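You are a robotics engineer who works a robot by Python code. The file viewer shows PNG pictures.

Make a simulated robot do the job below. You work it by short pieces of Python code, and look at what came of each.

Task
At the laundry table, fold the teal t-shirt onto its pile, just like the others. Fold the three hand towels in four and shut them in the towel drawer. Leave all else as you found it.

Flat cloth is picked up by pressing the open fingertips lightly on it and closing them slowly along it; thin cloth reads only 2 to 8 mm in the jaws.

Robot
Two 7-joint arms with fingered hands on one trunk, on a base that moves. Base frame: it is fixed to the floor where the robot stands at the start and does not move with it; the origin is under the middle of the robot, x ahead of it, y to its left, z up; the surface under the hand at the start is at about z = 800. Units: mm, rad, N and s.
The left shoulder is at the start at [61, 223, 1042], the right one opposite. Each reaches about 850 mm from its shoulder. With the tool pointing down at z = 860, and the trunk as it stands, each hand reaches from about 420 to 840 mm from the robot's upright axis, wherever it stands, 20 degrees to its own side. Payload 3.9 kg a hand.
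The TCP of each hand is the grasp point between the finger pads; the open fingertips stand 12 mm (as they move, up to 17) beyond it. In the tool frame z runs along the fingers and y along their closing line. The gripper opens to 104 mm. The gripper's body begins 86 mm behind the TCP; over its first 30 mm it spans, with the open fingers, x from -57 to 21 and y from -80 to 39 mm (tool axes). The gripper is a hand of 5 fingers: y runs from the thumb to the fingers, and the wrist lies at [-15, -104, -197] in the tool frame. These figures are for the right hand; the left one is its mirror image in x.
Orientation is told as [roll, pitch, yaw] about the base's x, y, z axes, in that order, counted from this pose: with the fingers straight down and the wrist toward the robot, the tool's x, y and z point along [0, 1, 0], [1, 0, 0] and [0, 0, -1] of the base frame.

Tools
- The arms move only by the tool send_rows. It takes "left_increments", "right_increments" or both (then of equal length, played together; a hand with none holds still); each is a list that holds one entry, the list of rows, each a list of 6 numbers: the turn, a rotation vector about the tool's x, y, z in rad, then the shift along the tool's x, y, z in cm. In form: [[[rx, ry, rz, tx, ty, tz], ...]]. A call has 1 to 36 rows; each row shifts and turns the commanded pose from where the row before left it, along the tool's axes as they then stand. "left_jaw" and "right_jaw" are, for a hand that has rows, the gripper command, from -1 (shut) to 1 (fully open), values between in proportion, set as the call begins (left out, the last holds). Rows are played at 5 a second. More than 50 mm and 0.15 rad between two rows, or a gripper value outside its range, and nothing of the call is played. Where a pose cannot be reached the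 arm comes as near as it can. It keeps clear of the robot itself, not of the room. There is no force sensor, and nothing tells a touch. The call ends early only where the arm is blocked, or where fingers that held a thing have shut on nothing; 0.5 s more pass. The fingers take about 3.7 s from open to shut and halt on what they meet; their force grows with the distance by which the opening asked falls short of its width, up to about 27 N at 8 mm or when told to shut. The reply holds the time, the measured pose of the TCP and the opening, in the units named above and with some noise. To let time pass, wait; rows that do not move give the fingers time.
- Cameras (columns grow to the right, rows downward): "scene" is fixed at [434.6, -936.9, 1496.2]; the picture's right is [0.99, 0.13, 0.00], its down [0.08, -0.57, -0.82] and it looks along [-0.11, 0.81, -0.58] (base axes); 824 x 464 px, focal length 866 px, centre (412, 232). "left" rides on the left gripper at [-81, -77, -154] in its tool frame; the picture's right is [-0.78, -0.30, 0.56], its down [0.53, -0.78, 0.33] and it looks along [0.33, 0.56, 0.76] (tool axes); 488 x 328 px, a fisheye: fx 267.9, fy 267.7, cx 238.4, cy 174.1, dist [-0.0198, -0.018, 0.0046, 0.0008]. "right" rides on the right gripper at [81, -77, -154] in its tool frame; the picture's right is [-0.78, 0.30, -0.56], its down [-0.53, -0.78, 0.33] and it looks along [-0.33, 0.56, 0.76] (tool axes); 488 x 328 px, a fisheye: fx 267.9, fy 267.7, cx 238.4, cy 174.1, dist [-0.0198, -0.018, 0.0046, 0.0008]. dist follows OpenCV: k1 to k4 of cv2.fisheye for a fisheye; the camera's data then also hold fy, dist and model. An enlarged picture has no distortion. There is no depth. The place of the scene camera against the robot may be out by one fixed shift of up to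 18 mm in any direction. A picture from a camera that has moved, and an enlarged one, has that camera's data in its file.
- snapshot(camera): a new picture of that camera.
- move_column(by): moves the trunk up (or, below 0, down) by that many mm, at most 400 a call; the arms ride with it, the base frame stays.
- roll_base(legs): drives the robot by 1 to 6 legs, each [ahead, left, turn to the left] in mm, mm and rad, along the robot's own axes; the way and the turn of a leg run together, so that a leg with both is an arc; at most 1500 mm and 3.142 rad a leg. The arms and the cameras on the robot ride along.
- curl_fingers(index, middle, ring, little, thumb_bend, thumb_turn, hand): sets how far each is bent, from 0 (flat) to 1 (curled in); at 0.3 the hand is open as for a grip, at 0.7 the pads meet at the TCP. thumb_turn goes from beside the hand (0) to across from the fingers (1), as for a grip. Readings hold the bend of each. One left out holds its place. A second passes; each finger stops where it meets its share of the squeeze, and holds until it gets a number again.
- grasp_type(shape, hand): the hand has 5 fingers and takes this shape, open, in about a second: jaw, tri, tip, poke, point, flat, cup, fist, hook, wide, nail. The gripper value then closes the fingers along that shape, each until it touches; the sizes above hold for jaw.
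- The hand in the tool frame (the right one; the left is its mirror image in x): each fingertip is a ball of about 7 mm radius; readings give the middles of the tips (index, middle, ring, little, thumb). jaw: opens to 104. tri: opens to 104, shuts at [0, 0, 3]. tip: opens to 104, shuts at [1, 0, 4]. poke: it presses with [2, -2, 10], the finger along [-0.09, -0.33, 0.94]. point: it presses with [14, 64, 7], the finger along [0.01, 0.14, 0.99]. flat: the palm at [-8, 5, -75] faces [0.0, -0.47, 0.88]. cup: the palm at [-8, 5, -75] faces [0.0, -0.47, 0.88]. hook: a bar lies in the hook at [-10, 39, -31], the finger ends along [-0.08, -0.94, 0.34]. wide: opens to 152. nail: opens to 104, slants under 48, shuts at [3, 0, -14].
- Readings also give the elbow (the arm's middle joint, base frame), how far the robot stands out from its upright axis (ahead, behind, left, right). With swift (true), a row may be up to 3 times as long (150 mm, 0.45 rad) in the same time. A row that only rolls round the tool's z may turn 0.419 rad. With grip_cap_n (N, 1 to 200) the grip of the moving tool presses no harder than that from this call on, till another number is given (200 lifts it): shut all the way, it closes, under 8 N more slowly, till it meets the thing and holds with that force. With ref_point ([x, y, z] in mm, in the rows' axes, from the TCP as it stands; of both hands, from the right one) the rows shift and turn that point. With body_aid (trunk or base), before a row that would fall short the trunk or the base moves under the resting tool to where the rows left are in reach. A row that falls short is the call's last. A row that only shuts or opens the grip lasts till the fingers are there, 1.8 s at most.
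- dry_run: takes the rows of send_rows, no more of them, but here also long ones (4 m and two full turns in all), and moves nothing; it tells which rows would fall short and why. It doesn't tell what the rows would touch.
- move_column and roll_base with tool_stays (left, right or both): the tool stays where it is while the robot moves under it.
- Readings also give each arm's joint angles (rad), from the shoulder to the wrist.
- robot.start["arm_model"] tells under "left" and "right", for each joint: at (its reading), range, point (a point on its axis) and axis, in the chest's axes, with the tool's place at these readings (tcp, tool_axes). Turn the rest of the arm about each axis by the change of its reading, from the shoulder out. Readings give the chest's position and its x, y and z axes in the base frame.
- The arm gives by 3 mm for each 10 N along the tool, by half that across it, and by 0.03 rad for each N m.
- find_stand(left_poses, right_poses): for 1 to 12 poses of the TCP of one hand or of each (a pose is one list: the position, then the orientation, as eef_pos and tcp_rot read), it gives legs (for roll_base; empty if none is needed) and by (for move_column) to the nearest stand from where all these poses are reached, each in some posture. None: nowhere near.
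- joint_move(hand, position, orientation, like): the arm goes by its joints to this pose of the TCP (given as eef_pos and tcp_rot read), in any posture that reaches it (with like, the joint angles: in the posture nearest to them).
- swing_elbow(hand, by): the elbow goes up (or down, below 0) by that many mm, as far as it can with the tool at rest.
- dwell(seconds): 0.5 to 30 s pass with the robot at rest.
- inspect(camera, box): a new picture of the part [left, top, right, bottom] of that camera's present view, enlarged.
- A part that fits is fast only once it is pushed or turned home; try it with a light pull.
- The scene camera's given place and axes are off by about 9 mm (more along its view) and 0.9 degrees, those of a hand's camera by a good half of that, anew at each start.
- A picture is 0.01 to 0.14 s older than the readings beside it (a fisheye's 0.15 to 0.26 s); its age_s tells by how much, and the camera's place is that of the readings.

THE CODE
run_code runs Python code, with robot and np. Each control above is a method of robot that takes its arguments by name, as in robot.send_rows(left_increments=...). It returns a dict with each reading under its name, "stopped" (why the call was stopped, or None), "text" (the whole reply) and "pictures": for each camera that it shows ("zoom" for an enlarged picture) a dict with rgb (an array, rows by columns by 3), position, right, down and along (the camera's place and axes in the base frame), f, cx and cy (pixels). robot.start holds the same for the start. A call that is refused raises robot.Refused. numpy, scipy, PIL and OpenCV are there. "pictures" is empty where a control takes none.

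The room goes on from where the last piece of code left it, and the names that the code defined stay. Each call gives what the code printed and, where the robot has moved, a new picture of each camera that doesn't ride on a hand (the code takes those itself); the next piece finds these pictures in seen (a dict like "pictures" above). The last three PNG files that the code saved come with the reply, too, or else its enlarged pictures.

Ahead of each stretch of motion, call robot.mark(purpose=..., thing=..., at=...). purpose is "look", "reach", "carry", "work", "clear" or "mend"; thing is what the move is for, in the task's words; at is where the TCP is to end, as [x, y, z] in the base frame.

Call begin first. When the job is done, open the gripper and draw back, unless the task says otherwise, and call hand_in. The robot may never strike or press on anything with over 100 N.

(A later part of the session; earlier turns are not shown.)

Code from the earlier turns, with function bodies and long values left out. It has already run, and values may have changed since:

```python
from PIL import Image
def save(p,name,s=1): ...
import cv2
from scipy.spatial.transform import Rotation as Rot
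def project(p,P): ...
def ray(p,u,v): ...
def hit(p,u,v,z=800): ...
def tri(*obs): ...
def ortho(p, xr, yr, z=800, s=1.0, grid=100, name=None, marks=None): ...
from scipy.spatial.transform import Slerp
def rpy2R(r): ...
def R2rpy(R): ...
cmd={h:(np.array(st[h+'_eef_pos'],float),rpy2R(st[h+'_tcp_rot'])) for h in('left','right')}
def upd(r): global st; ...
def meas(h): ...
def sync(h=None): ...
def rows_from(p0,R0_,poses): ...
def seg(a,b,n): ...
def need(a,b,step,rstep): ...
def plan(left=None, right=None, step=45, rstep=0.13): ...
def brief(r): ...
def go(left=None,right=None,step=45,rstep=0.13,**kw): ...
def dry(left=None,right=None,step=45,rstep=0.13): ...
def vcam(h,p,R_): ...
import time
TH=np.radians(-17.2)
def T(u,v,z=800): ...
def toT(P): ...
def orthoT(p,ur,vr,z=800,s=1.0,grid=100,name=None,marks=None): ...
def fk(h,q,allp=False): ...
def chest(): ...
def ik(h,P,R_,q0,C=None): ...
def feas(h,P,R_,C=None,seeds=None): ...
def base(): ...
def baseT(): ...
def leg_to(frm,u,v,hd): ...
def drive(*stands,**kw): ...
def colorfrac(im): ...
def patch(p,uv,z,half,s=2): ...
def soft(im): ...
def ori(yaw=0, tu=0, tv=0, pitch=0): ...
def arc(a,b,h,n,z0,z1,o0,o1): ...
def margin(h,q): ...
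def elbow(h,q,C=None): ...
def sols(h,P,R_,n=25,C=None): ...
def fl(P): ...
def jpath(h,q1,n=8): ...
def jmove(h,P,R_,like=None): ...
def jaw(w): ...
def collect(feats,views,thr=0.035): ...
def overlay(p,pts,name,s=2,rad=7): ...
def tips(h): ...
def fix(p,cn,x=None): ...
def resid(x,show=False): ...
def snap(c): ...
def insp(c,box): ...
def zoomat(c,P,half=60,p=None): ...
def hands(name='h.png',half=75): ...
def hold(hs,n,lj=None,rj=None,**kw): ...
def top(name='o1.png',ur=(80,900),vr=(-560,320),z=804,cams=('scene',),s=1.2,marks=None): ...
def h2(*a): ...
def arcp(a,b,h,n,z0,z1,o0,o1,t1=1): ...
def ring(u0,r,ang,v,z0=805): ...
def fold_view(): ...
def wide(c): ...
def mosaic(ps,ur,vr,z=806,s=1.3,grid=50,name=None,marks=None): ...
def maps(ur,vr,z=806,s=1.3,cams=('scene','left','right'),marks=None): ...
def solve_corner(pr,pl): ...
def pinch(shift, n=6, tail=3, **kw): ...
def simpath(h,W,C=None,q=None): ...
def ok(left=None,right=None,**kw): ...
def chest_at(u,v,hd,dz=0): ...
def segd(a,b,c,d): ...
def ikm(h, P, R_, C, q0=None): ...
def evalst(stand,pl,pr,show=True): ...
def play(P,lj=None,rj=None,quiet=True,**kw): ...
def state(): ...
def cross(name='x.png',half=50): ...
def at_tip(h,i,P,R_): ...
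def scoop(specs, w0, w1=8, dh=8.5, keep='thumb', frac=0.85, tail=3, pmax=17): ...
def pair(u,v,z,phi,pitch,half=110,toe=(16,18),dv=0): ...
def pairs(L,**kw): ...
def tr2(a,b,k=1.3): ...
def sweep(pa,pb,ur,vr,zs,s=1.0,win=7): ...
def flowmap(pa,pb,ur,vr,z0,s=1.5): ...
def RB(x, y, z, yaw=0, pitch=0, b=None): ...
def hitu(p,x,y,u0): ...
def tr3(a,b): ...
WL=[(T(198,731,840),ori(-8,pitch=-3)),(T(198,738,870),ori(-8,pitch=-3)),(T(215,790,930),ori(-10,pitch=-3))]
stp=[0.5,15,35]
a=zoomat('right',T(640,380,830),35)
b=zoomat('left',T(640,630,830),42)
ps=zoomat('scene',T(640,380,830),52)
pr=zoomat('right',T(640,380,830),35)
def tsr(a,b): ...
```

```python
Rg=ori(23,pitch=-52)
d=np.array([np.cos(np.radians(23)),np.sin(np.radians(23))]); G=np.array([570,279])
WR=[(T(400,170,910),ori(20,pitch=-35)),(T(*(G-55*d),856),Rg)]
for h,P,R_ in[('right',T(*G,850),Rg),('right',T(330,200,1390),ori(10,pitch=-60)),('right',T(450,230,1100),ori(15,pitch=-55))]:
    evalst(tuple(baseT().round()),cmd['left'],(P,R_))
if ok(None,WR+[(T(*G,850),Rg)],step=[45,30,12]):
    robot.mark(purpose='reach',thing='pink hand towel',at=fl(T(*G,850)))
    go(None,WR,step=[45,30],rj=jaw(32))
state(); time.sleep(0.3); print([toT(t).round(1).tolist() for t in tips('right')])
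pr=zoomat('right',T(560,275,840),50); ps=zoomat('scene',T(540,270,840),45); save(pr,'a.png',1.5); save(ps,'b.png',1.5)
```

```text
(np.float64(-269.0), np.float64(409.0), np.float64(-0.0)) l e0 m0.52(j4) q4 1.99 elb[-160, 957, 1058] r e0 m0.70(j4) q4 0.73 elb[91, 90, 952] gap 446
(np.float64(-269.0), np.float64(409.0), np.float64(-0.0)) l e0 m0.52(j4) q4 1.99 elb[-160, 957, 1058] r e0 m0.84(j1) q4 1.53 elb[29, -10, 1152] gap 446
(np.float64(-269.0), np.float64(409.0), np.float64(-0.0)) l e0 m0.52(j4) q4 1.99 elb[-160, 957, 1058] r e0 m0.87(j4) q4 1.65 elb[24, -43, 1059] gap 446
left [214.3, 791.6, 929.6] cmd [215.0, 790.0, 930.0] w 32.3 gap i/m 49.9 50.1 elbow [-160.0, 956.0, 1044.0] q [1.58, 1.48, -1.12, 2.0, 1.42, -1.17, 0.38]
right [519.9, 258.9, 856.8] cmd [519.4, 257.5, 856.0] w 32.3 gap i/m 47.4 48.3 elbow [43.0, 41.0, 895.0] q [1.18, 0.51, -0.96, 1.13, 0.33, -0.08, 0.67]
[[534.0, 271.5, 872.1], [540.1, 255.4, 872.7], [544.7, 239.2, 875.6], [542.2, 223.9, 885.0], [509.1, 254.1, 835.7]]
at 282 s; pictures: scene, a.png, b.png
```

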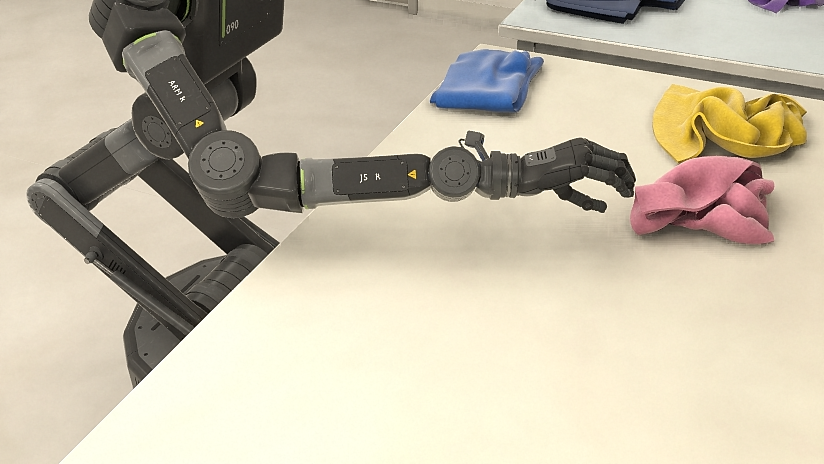

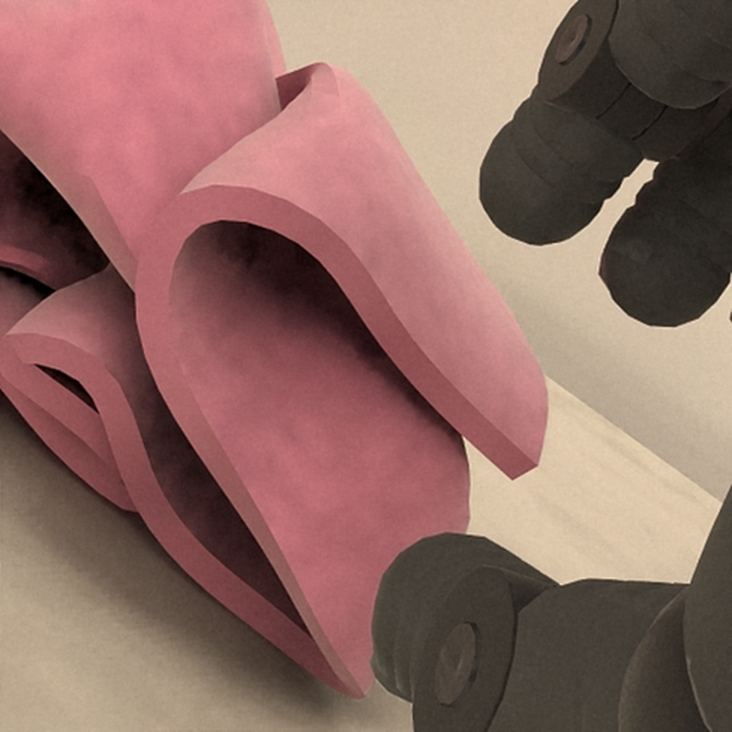

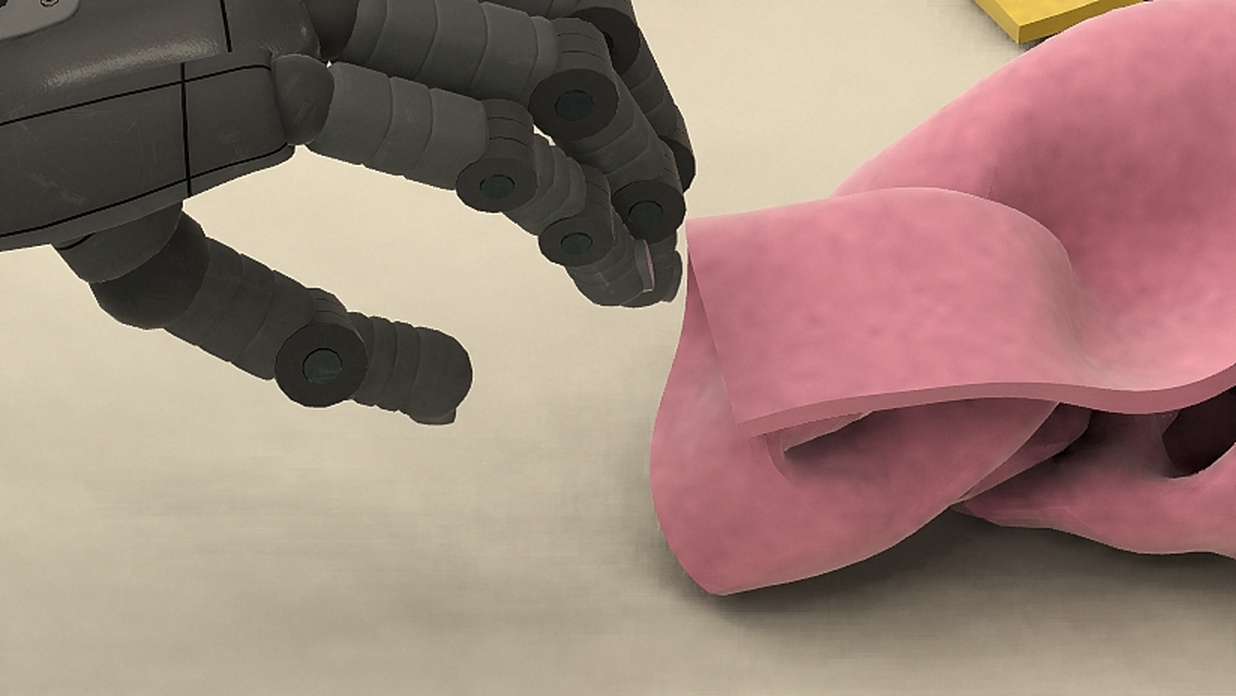

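```python
X,e=tri((ps,738/1.5,423/1.5),(pr,539/1.5,467/1.5)); print(toT(X).round(1),e)
go(None,[(T(545,267,851),Rg),(T(579,281,850),Rg)],step=[15,12])
play({'right':[(T(579,281,850-4*min(1,(i+1)/6)),Rg) for i in range(8)]},rj=-1)
state(); time.sleep(0.3)
pr=zoomat('right',T(570,275,840),50); ps=zoomat('scene',T(560,270,840),45); save(pr,'a.png',1.5); save(ps,'b.png',1.5)
```

```text
[563.5 251.7 840.3] [1.8, 1.8]
left [214.4, 791.5, 929.5] cmd [215.0, 790.0, 930.0] w 32.3 gap i/m 49.9 50.1 elbow [-160.0, 956.0, 1044.0] q [1.58, 1.48, -1.12, 2.0, 1.42, -1.17, 0.38]
right [579.1, 281.4, 845.8] cmd [579.0, 281.0, 846.0] w 0.0 gap i/m 16.7 17.1 elbow [90.0, 113.0, 936.0] q [1.38, 0.28, -1.19, 0.61, 0.38, 0.17, 0.76]
at 288 s; pictures: scene, a.png, b.png
```

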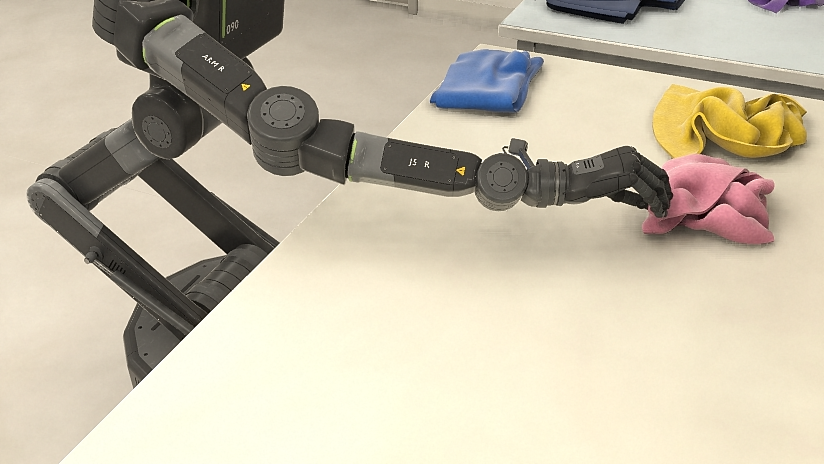

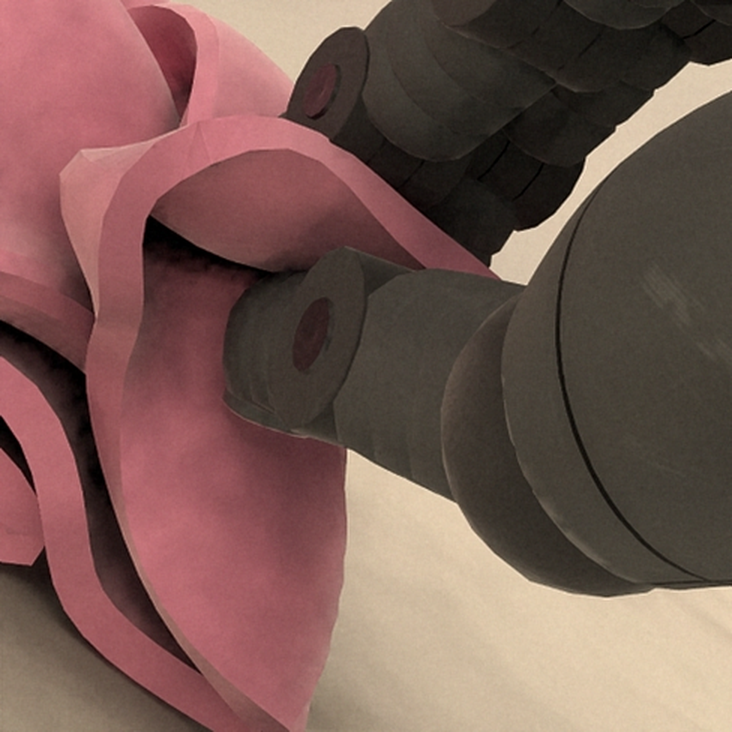

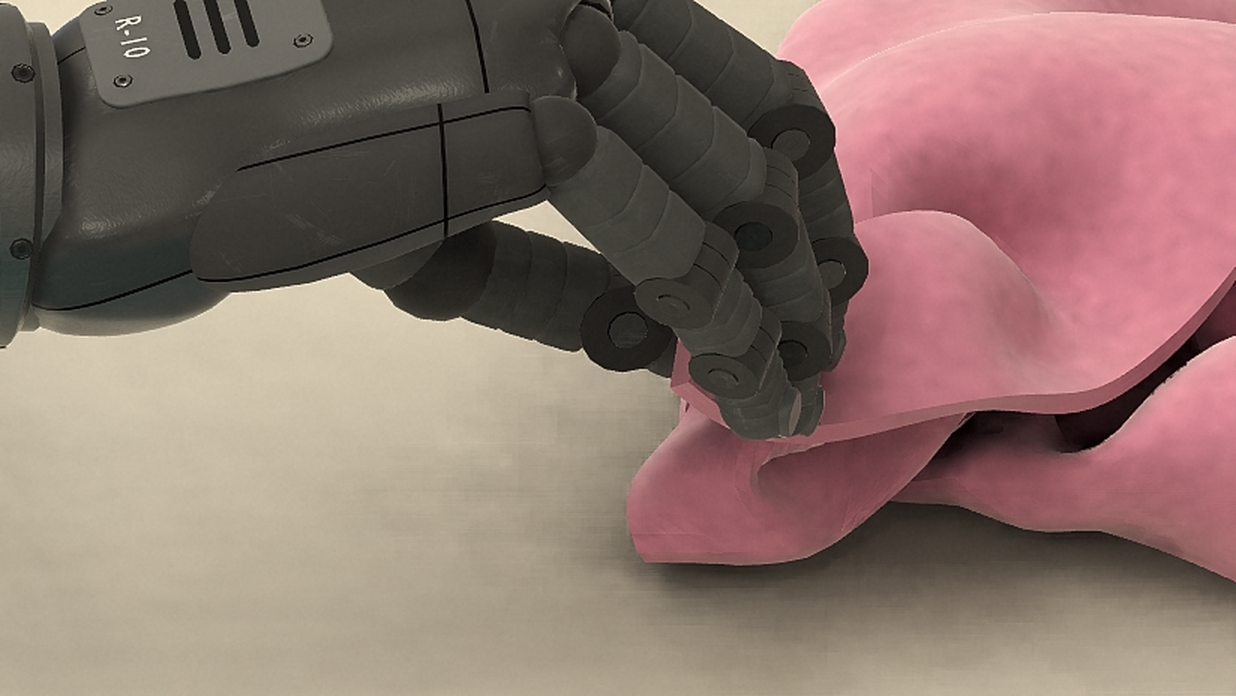

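```python
def oriZ(zdir,xdir):
    # table-frame directions for the tool's z and x
    z=np.array(zdir,float); z/=np.linalg.norm(z); x=np.array(xdir,float); x-=z*(x@z); x/=np.linalg.norm(x)
    return Rot.from_euler('z',TH).as_matrix()@np.stack([x,np.cross(z,x),z],1)
def oriH(yaw,down=0,h='left'):
    c,s=np.cos(np.radians(yaw)),np.sin(np.radians(yaw)); k=np.cos(np.radians(down))
    return oriZ([c*k,s*k,-np.sin(np.radians(down))],[0,0,-1 if h=='left' else 1])
WR=[(T(560,272,920),ori(22,pitch=-48)),(T(480,235,1100),ori(18,pitch=-42)),(T(380,200,1290),ori(10,pitch=-42)),(T(350,200,1385),ori(5,pitch=-45))]
WL=[(T(215,770,960),ori(-15,pitch=-8)),(T(230,700,1030),oriH(-45,55)),(T(240,620,1090),oriH(-60,25)),(T(245,590,1110),oriH(-65,12))]
stp=[25,40,40,30]
if ok(WL,WR,step=stp):
    robot.mark(purpose='work',thing='pink hand towel',at=fl(WR[-1][0]))
    go(WL,WR,step=stp)
state(); time.sleep(0.5)
save(snap('left'),'a.png',2); save(snap('right'),'b.png',2)
```

```text
left [243.3, 590.0, 1110.2] cmd [245.0, 590.0, 1110.0] w 32.3 gap i/m 49.9 50.1 elbow [-114.0, 946.0, 1036.0] q [1.55, 1.33, -0.99, 2.27, 0.98, -0.69, 2.22]
right [350.3, 200.4, 1385.2] cmd [350.0, 200.0, 1385.0] w 0.0 gap i/m 15.9 17.4 elbow [-24.0, 10.0, 1248.0] q [2.57, 0.62, -1.49, 1.23, 1.26, -1.1, 0.62]
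at 294 s; pictures: scene, a.png, b.png
```

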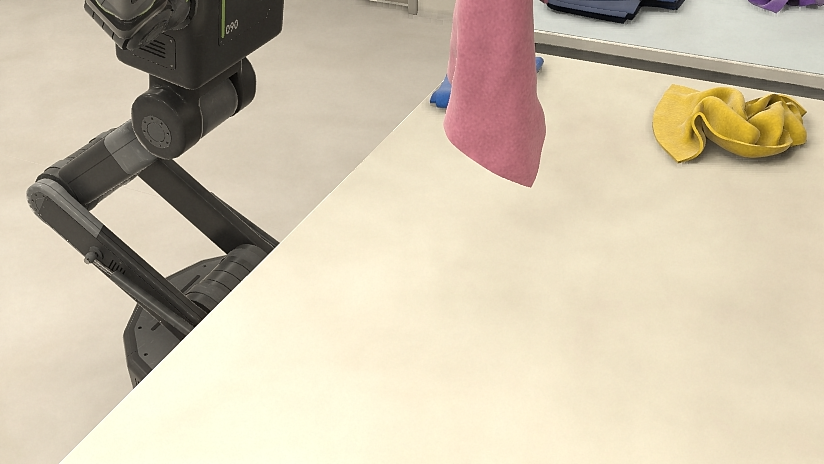

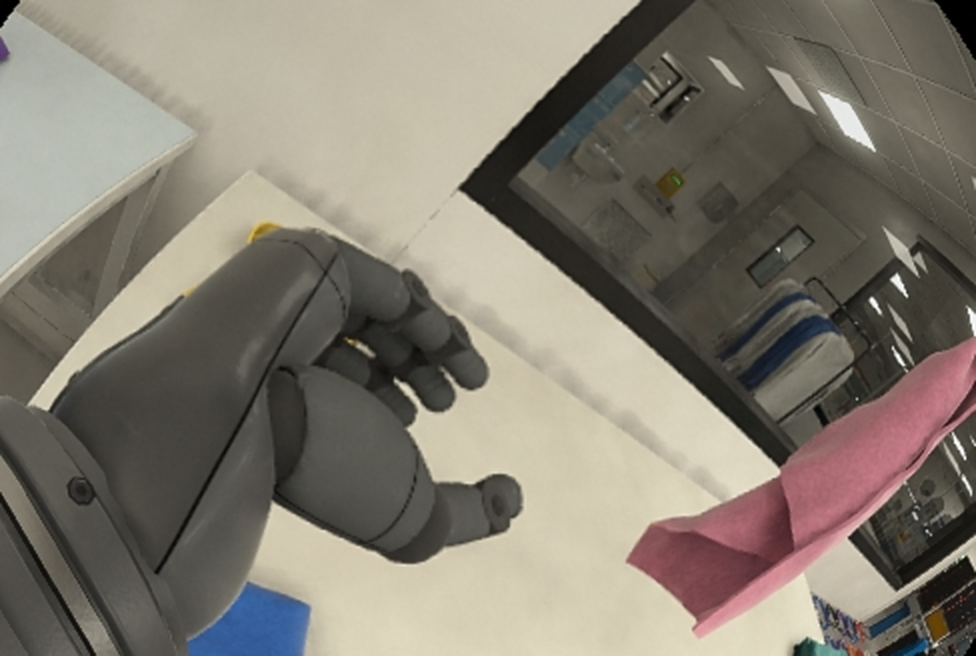

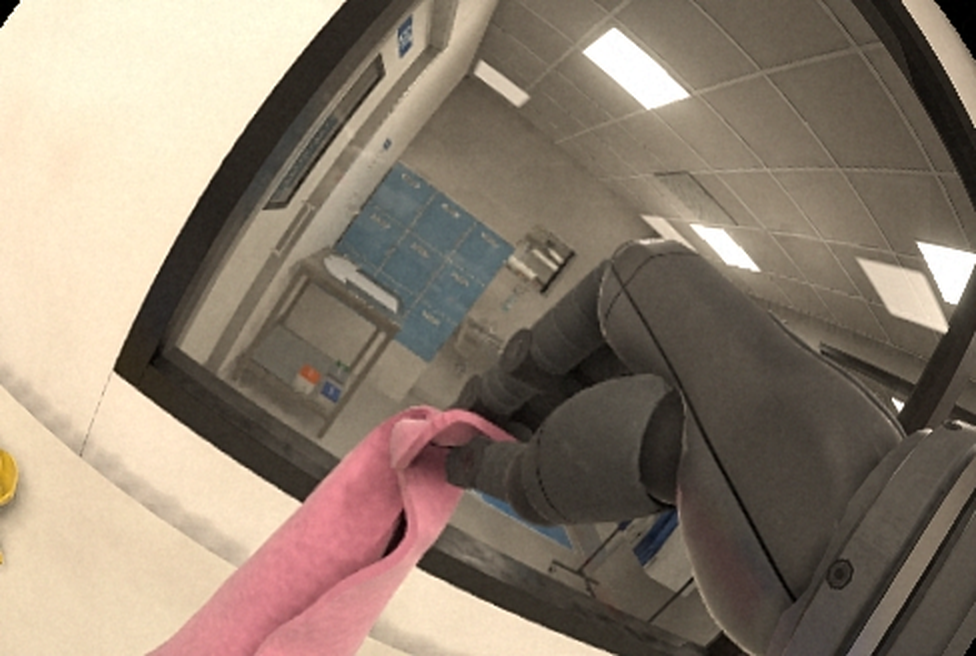

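```python
def virt(c,P,fov=50,size=(700,900),ps=None,up=(0,0,1)):
    # an upright pinhole view from camera c toward P, built from enlarged pictures
    p0=snap(c); o=np.asarray(p0['position']); a=np.asarray(P)-o; a/=np.linalg.norm(a)
    r=np.cross(a,up); r/=np.linalg.norm(r); d=np.cross(a,r); W,H=size; f=H/2/np.tan(np.radians(fov/2))
    x,y=np.meshgrid((np.arange(W)-W/2)/f,(np.arange(H)-H/2)/f); X=o+300*(a+x[...,None]*r+y[...,None]*d)
    if ps is None:
        hf=max(25,min(70,fov*1.5))*(1.6 if c=='scene' else 1)
        ps=[p0]+[zoomat(c,o+300*(a+t*H/2/f*d),hf,p0) for t in(-.62,.62,0)]
    out=np.zeros((H,W,3),'uint8')
    for p in ps:
        uv=project(p,X).astype('float32'); im=np.asarray(p['rgb']).astype('uint8'); h_,w_=im.shape[:2]
        g=cv2.remap(im,uv[...,0],uv[...,1],cv2.INTER_CUBIC); m=(uv[...,0]>2)&(uv[...,0]<w_-3)&(uv[...,1]>2)&(uv[...,1]<h_-3)&(g.max(-1)>6)
        out[m]=g[m]
    return dict(rgb=out,position=o,right=r,down=d,along=a,f=f,cx=W/2,cy=H/2)
vl=virt('left',T(360,200,1090),fov=66,size=(560,1000)); vr=virt('right',T(360,205,1150),fov=66,size=(560,1000))
Image.fromarray(np.hstack([vl['rgb'],vr['rgb']])).save('a.png')
save(insp('scene',[350,0,700,200]),'b.png',1.3)
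print(toT(vl['position']),toT(vr['position']))
```

```text
[ 114.17761324  672.96763036 1219.27774762] [ 179.82800513  266.80539875 1437.04362283]
at 299 s; pictures: a.png, b.png
```

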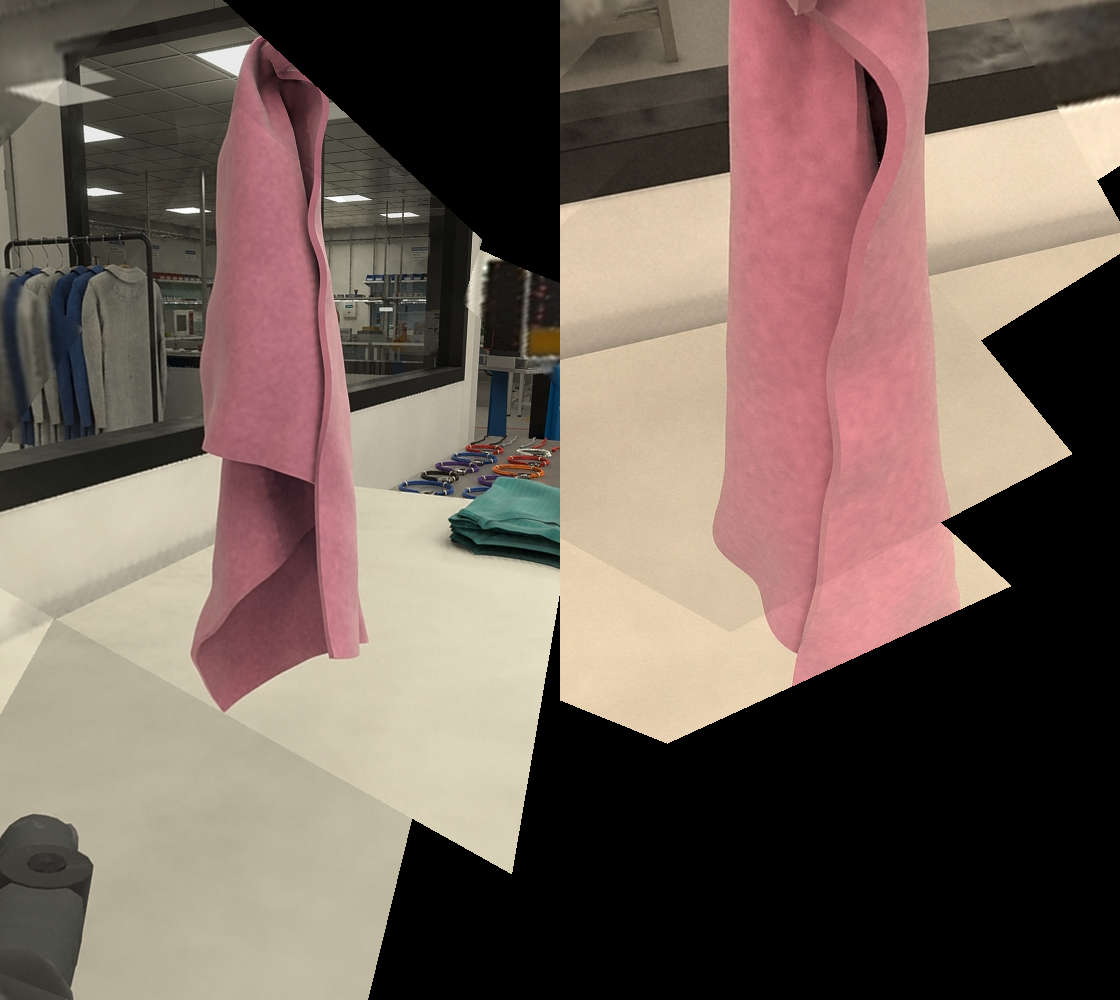

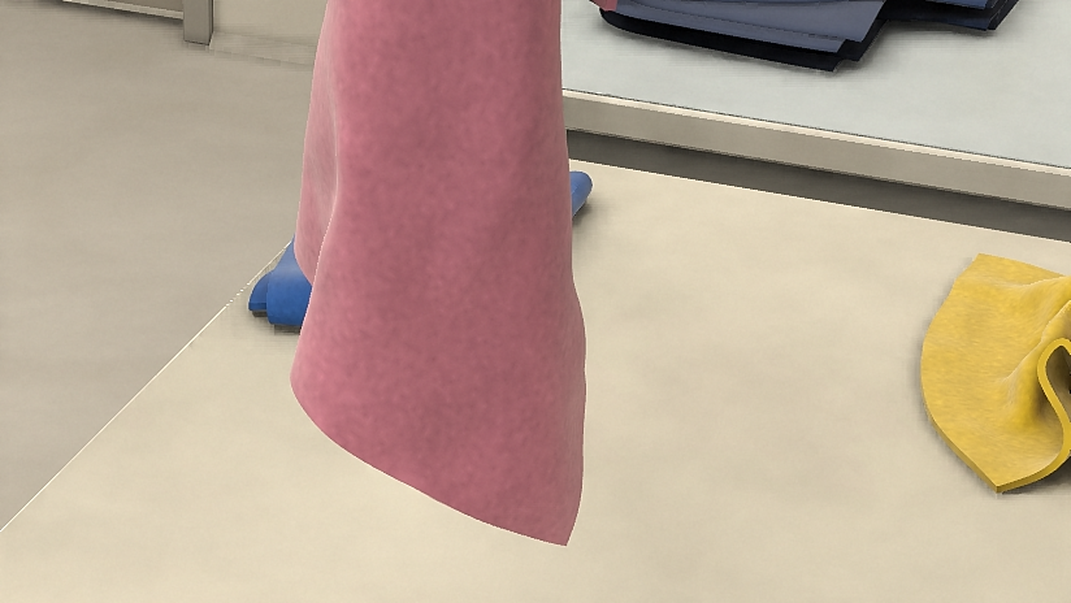

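```python
v1=virt('right',T(355,205,1340),fov=50,size=(700,800)); v2=virt('left',T(355,205,1310),fov=24,size=(700,800))
Image.fromarray(np.hstack([v1['rgb'],v2['rgb']])).save('a.png')
```

```text
at 300 s; pictures: a.png
```

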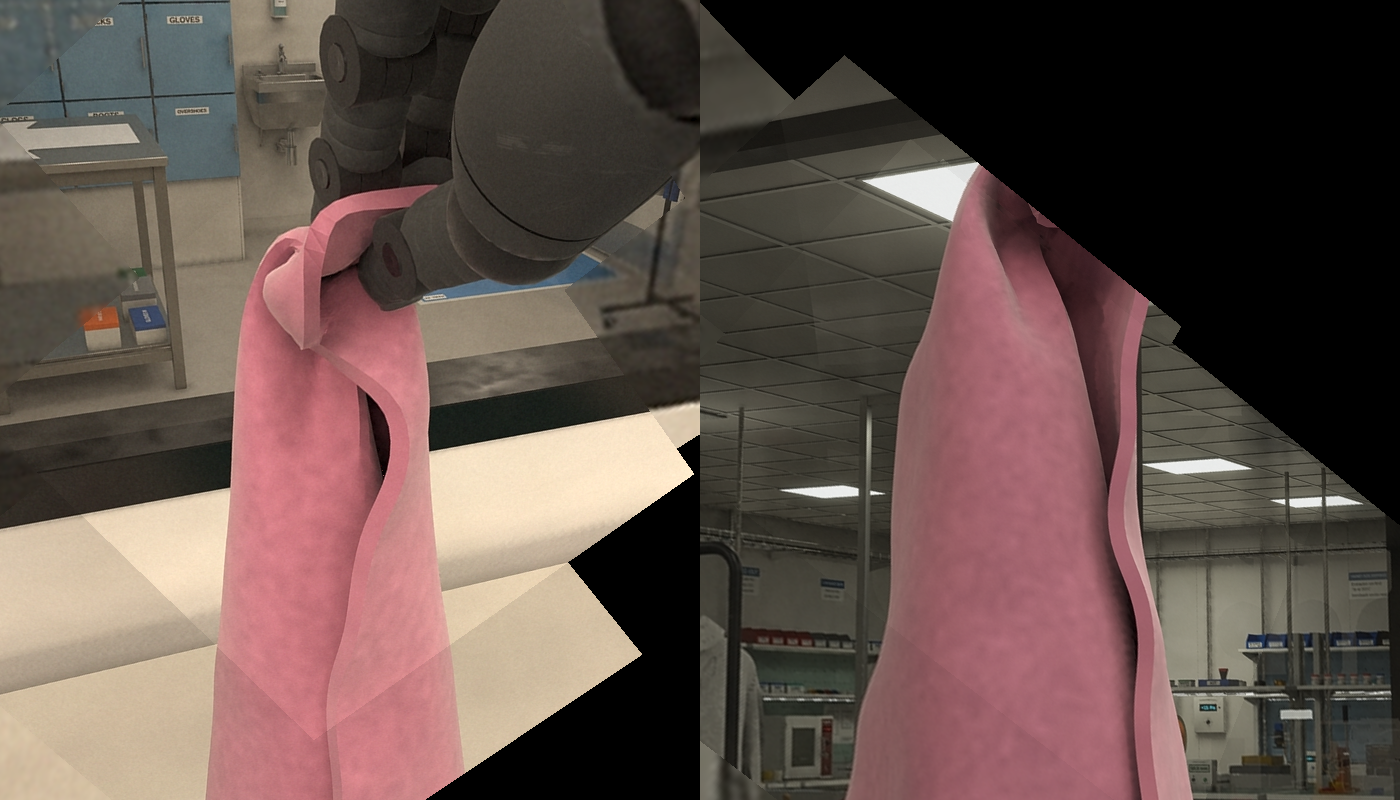

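```python
v2=virt('left',T(330,205,960),fov=24,size=(700,800)); v3=virt('scene',T(330,205,960),fov=13,size=(700,800))
Image.fromarray(np.hstack([v2['rgb'],v3['rgb']])).save('a.png')
```

```text
at 300 s; pictures: a.png
```

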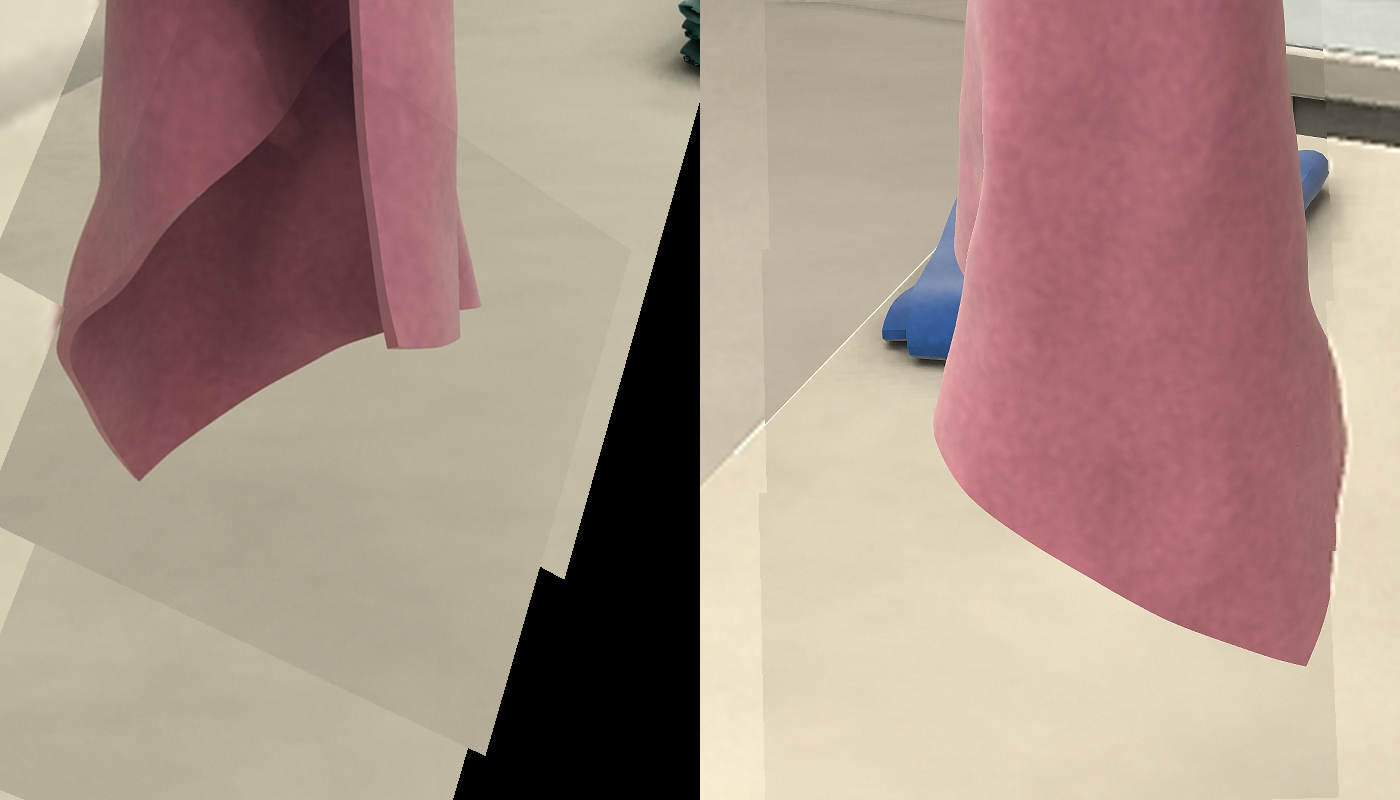

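```python
X,e=tri((v2,459,338),(v3,256,255)); print('fold',toT(X).round(),e)
X,e=tri((v2,139,480),(v3,606,665)); print('C',toT(X).round(),e)
for z in(925,935,945): print(z,toT(hit(v2,392,348,z)).round())
vD=v2
```

```text
fold [288. 225. 998.] [0.8, 0.8]
C [428. 175. 894.] [1.8, 1.8]
925 [363.  97. 925.]
935 [354. 116. 935.]
945 [346. 136. 945.]
at 300 s; pictures: none, as the robot has not moved
```

```python
EL=np.array([(322,120),(316,220),(326,300),(327,400),(319,480),(320,560),(330,656)],float)
yy=np.linspace(120,656,200); xx=np.interp(yy,EL[:,1],EL[:,0])
for q in[(335,100),(298,250),(274,360),(274,470),(258,600),(238,660)]:
    best=min([tri((vr,*q),(vl,x,y)) for x,y in zip(xx,yy)],key=lambda t:t[1][0]); print(q,toT(best[0]).round(),best[1])
WL=[(T(255,450,1060),oriH(-65,8)),(T(262,345,1020),oriH(-66,5))]
if ok(WL,None,step=[45,30]):
    robot.mark(purpose='reach',thing='pink hand towel',at=fl(T(298,220,1015)))
    go(WL,None,step=[45,30],lj=jaw(36))
state(); time.sleep(0.4)
v2=virt('left',T(310,225,1030),fov=36,size=(900,800)); save(v2,'a.png')
```

```text
(335, 100) [ 335.  198. 1340.] [4.2, 4.2]
(298, 250) [ 326.  212. 1313.] [0.1, 0.1]
(274, 360) [ 325.  219. 1278.] [0.1, 0.1]
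(274, 470) [ 318.  221. 1235.] [0.1, 0.1]
(258, 600) [ 312.  231. 1160.] [0.1, 0.1]
(238, 660) [ 310.  242. 1108.] [0.1, 0.1]
left [260.9, 345.3, 1018.8] cmd [262.0, 345.0, 1020.0] w 34.6 gap i/m 51.3 52.4 elbow [60.0, 765.0, 913.0] q [1.27, 0.48, -1.14, 2.18, 0.02, -1.13, 2.62]
right [350.4, 198.6, 1384.7] cmd [350.0, 200.0, 1385.0] w 0.0 gap i/m 15.9 17.4 elbow [-24.0, 10.0, 1248.0] q [2.57, 0.62, -1.49, 1.23, 1.26, -1.1, 0.62]
at 303 s; pictures: scene, a.png
```

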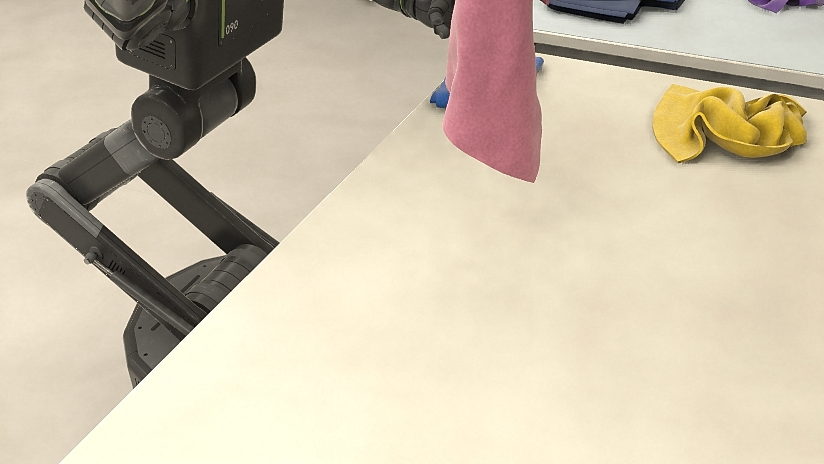

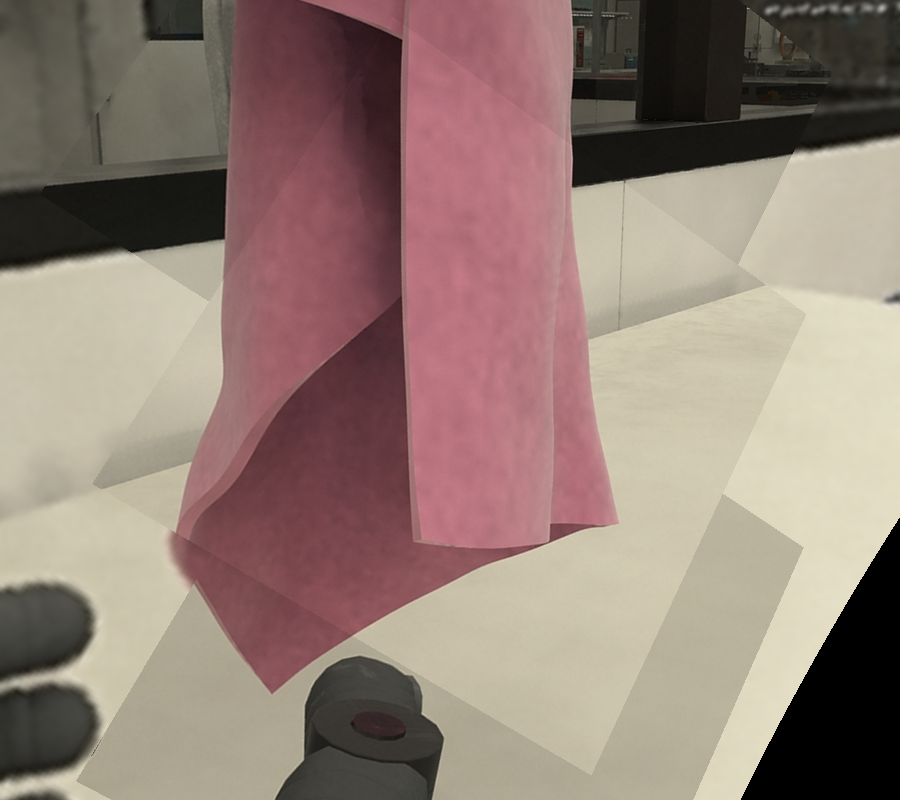

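```python
def lowtip():
    p=snap('scene'); im=p['rgb'].astype(int); m=(im[...,0]-im[...,1]>35)&(im[...,2]-im[...,1]>0); m[:,:400]=0; m[:,620:]=0
    ys,xs=np.nonzero(m); return xs[ys>=ys.max()-1].mean().round(1),ys.max(),xs[ys==110].min()
for i in range(6): print(lowtip()); time.sleep(0.3)
v2=virt('left',T(310,225,1030),fov=36,size=(700,800)); v3=virt('scene',T(330,205,990),fov=13,size=(700,800))
Image.fromarray(np.hstack([v2['rgb'],v3['rgb']])).save('a.png')
```

```text
(np.float64(529.0), np.int64(184), np.int64(446))
(np.float64(529.5), np.int64(184), np.int64(446))
(np.float64(529.4), np.int64(184), np.int64(446))
(np.float64(529.6), np.int64(184), np.int64(446))
(np.float64(529.3), np.int64(184), np.int64(446))
(np.float64(529.6), np.int64(184), np.int64(446))
at 304 s; pictures: a.png
```

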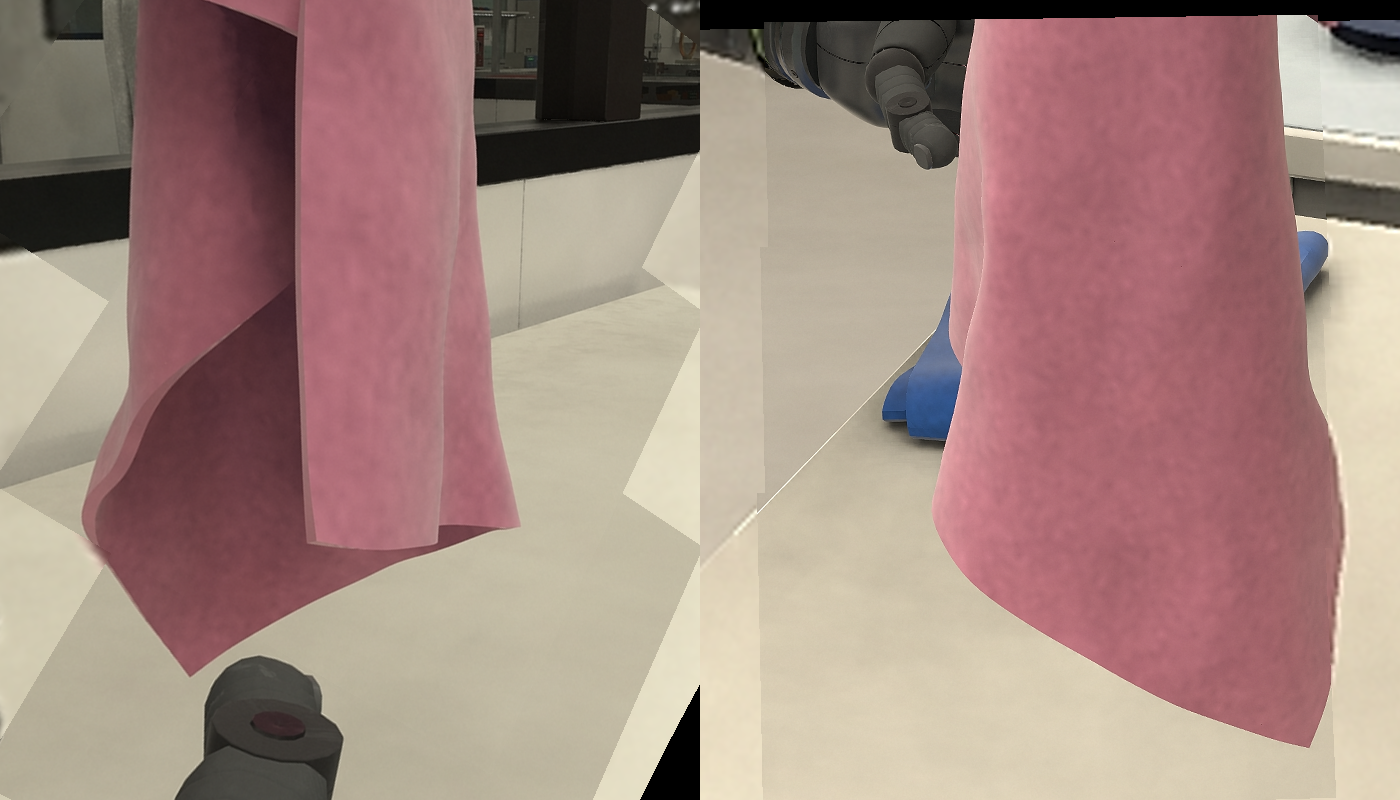

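```python
for n_,obs in[('D',((v2,311,544),(vD,392,348))),('fold',((v2,437,543),(vD,459,338),(v3,252,340))),('fold2',((v2,520,526),(v3,234,515))),('C',((v2,189,677),(v3,610,746))),('C LL',((v2,189,677),(vD,139,480)))]:
    X,e=tri(*obs); print(n_,toT(X).round(),e)
print(toT(v2['position']).round(), [toT(t).round().tolist() for t in tips('left')])
for z in(990,1000,1010): print(toT(hit(v2,311,544,z)).round(),toT(hit(v2,375,550,z)).round())
```

```text
D [ 293.  258. 1008.] [0.3, 0.3]
fold [288. 222. 997.] [1.7, 1.3, 0.9]
fold2 [311. 146. 973.] [0.9, 0.9]
C [430. 176. 894.] [1.8, 1.8]
C LL [424. 178. 896.] [0.2, 0.2]
[ 128.  441. 1112.] [[285.0, 351.0, 1025.0], [285.0, 353.0, 1007.0], [284.0, 358.0, 991.0], [280.0, 371.0, 976.0], [238.0, 331.0, 1019.0]]
[322. 226. 990.] [307. 219. 990.]
[ 306.  244. 1000.] [ 292.  237. 1000.]
[ 290.  261. 1010.] [ 278.  255. 1010.]
at 304 s; pictures: none, as the robot has not moved
```

```python
WL=[(T(287,295,1030),oriH(-80,5)),(T(293,238,1031),oriH(-84,5))]
if ok(WL,None,step=[22,14]):
    go(WL,None,step=[22,14]); time.sleep(0.3); v1=virt('left',T(295,240,1030),fov=40,size=(700,700))
    hold(['left'],8,lj=-1); state(); time.sleep(0.3); v2=virt('left',T(295,240,1030),fov=40,size=(700,700))
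    Image.fromarray(np.hstack([v1['rgb'],v2['rgb']])).save('a.png')
```

```text
left [291.7, 237.9, 1029.3] cmd [293.0, 238.0, 1031.0] w 0.0 gap i/m 14.0 13.5 elbow [95.0, 707.0, 949.0] q [1.43, 0.29, -1.22, 1.78, 0.26, -0.68, 2.49]
right [350.3, 198.3, 1384.7] cmd [350.0, 200.0, 1385.0] w 0.0 gap i/m 15.9 17.4 elbow [-24.0, 10.0, 1248.0] q [2.57, 0.62, -1.49, 1.23, 1.26, -1.1, 0.62]
at 310 s; pictures: scene, a.png
```

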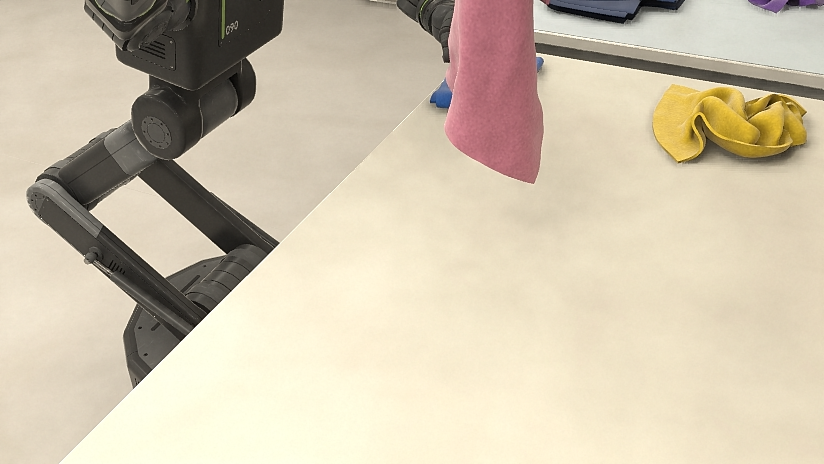

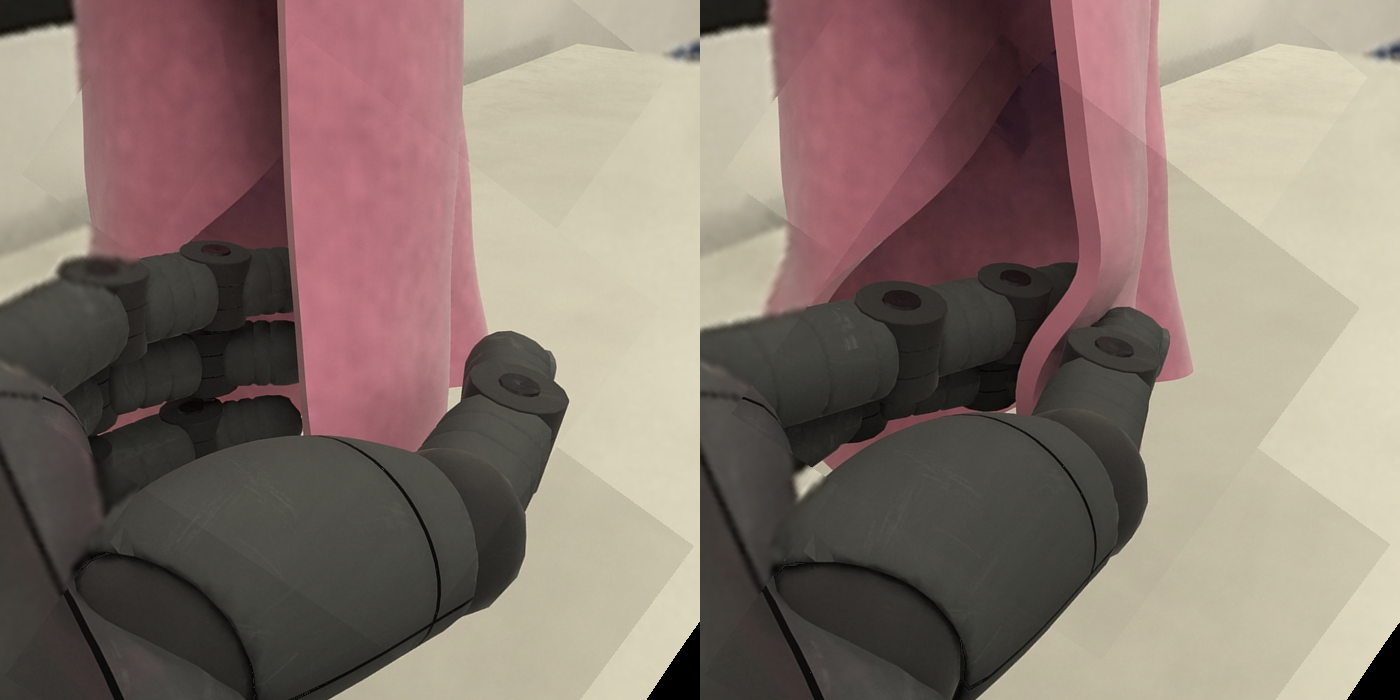

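```python
Rf=ori(0,tu=15)
sl=Slerp([0,1],Rot.from_matrix([cmd['left'][1],Rf])); sr=Slerp([0,1],Rot.from_matrix([cmd['right'][1],Rf]))
WL=[(T(295,330,1045),sl(.15).as_matrix()),(T(305,450,1085),sl(.45).as_matrix()),(T(320,560,1130),sl(.8).as_matrix()),(T(325,612,1165),Rf)]
WR=[(T(347,200,1375),sr(.1).as_matrix()),(T(340,200,1330),sr(.35).as_matrix()),(T(330,203,1250),sr(.7).as_matrix()),(T(325,204,1165),Rf)]
if ok(WL,WR,step=32):
    robot.mark(purpose='work',thing='pink hand towel',at=fl(WL[-1][0]))
    go(WL,WR,step=32)
state(); time.sleep(0.5)
save(snap('left'),'a.png',2); save(snap('right'),'b.png',2)
```

```text
left [324.4, 612.5, 1165.1] cmd [325.0, 612.0, 1165.0] w 0.0 gap i/m 14.0 12.6 elbow [-7.0, 836.0, 1199.0] q [2.41, 0.74, -1.59, 1.56, 1.38, -1.39, 0.84]
right [325.4, 203.6, 1165.1] cmd [325.0, 204.0, 1165.0] w 0.0 gap i/m 14.8 16.4 elbow [-12.0, -18.0, 1204.0] q [2.43, 0.73, -1.62, 1.55, 1.41, -1.36, 0.84]
at 314 s; pictures: scene, a.png, b.png
```

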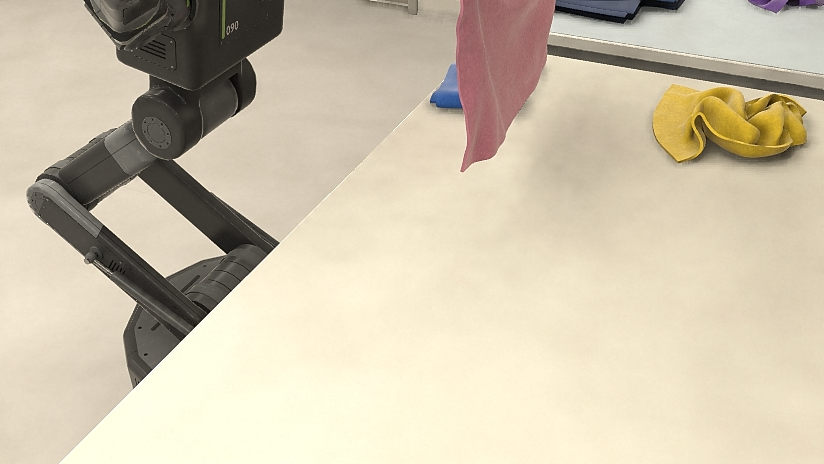

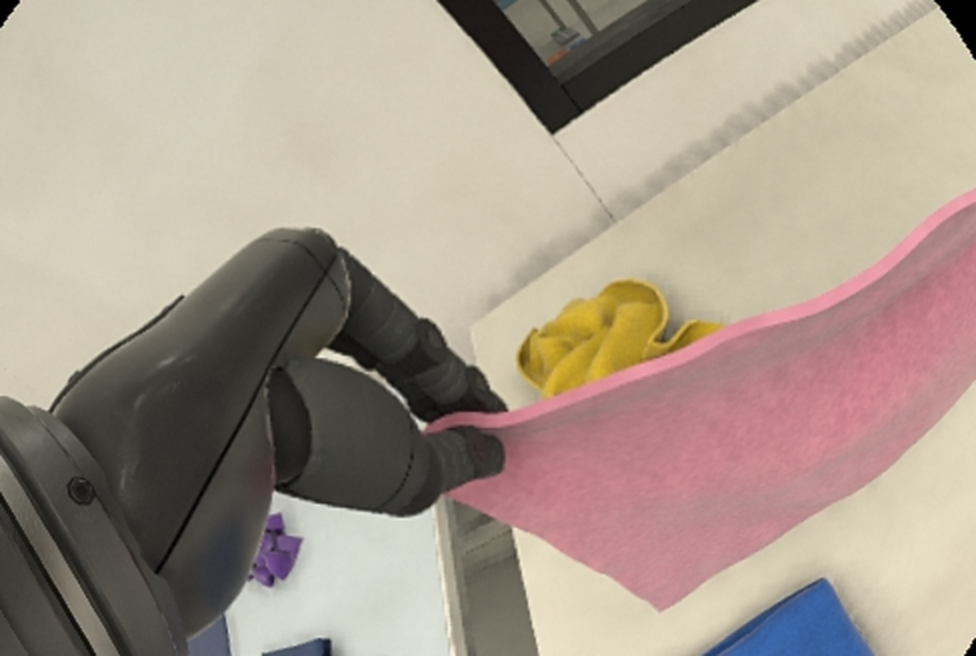

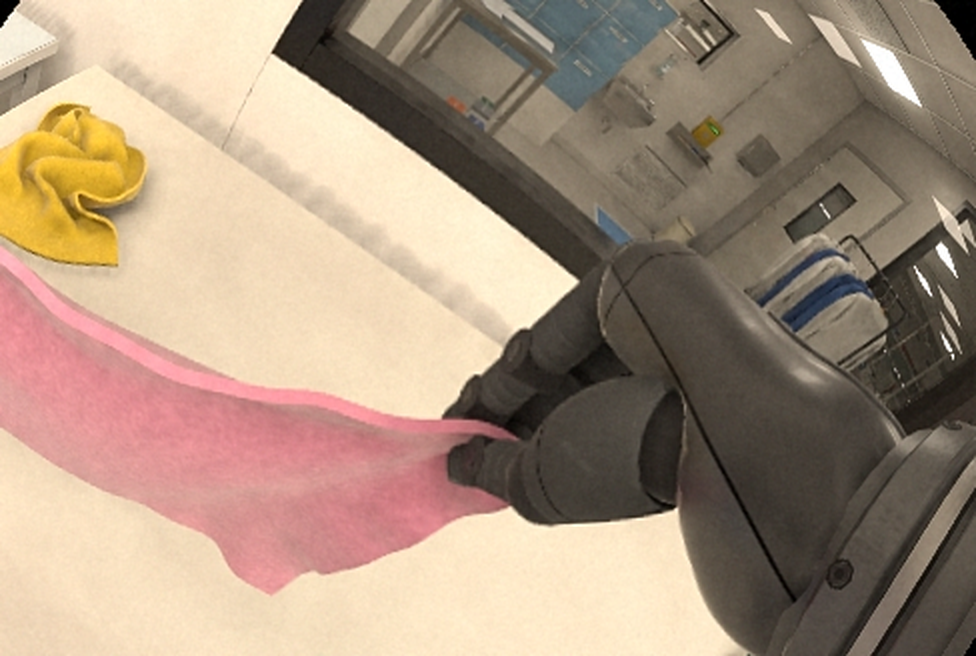

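```python
time.sleep(1.5)
a=virt('left',T(325,450,1000),fov=85,size=(900,700),up=T(1,0,0)-T(0,0,0)+[0,0,1]); b=virt('right',T(325,350,1000),fov=85,size=(900,700),up=T(1,0,0)-T(0,0,0)+[0,0,1])
save(a,'a.png'); save(b,'b.png'); ps=insp('scene',[340,0,680,191]); save(ps,'c.png',1.3)
```

```text
at 319 s; pictures: a.png, b.png, c.png
```

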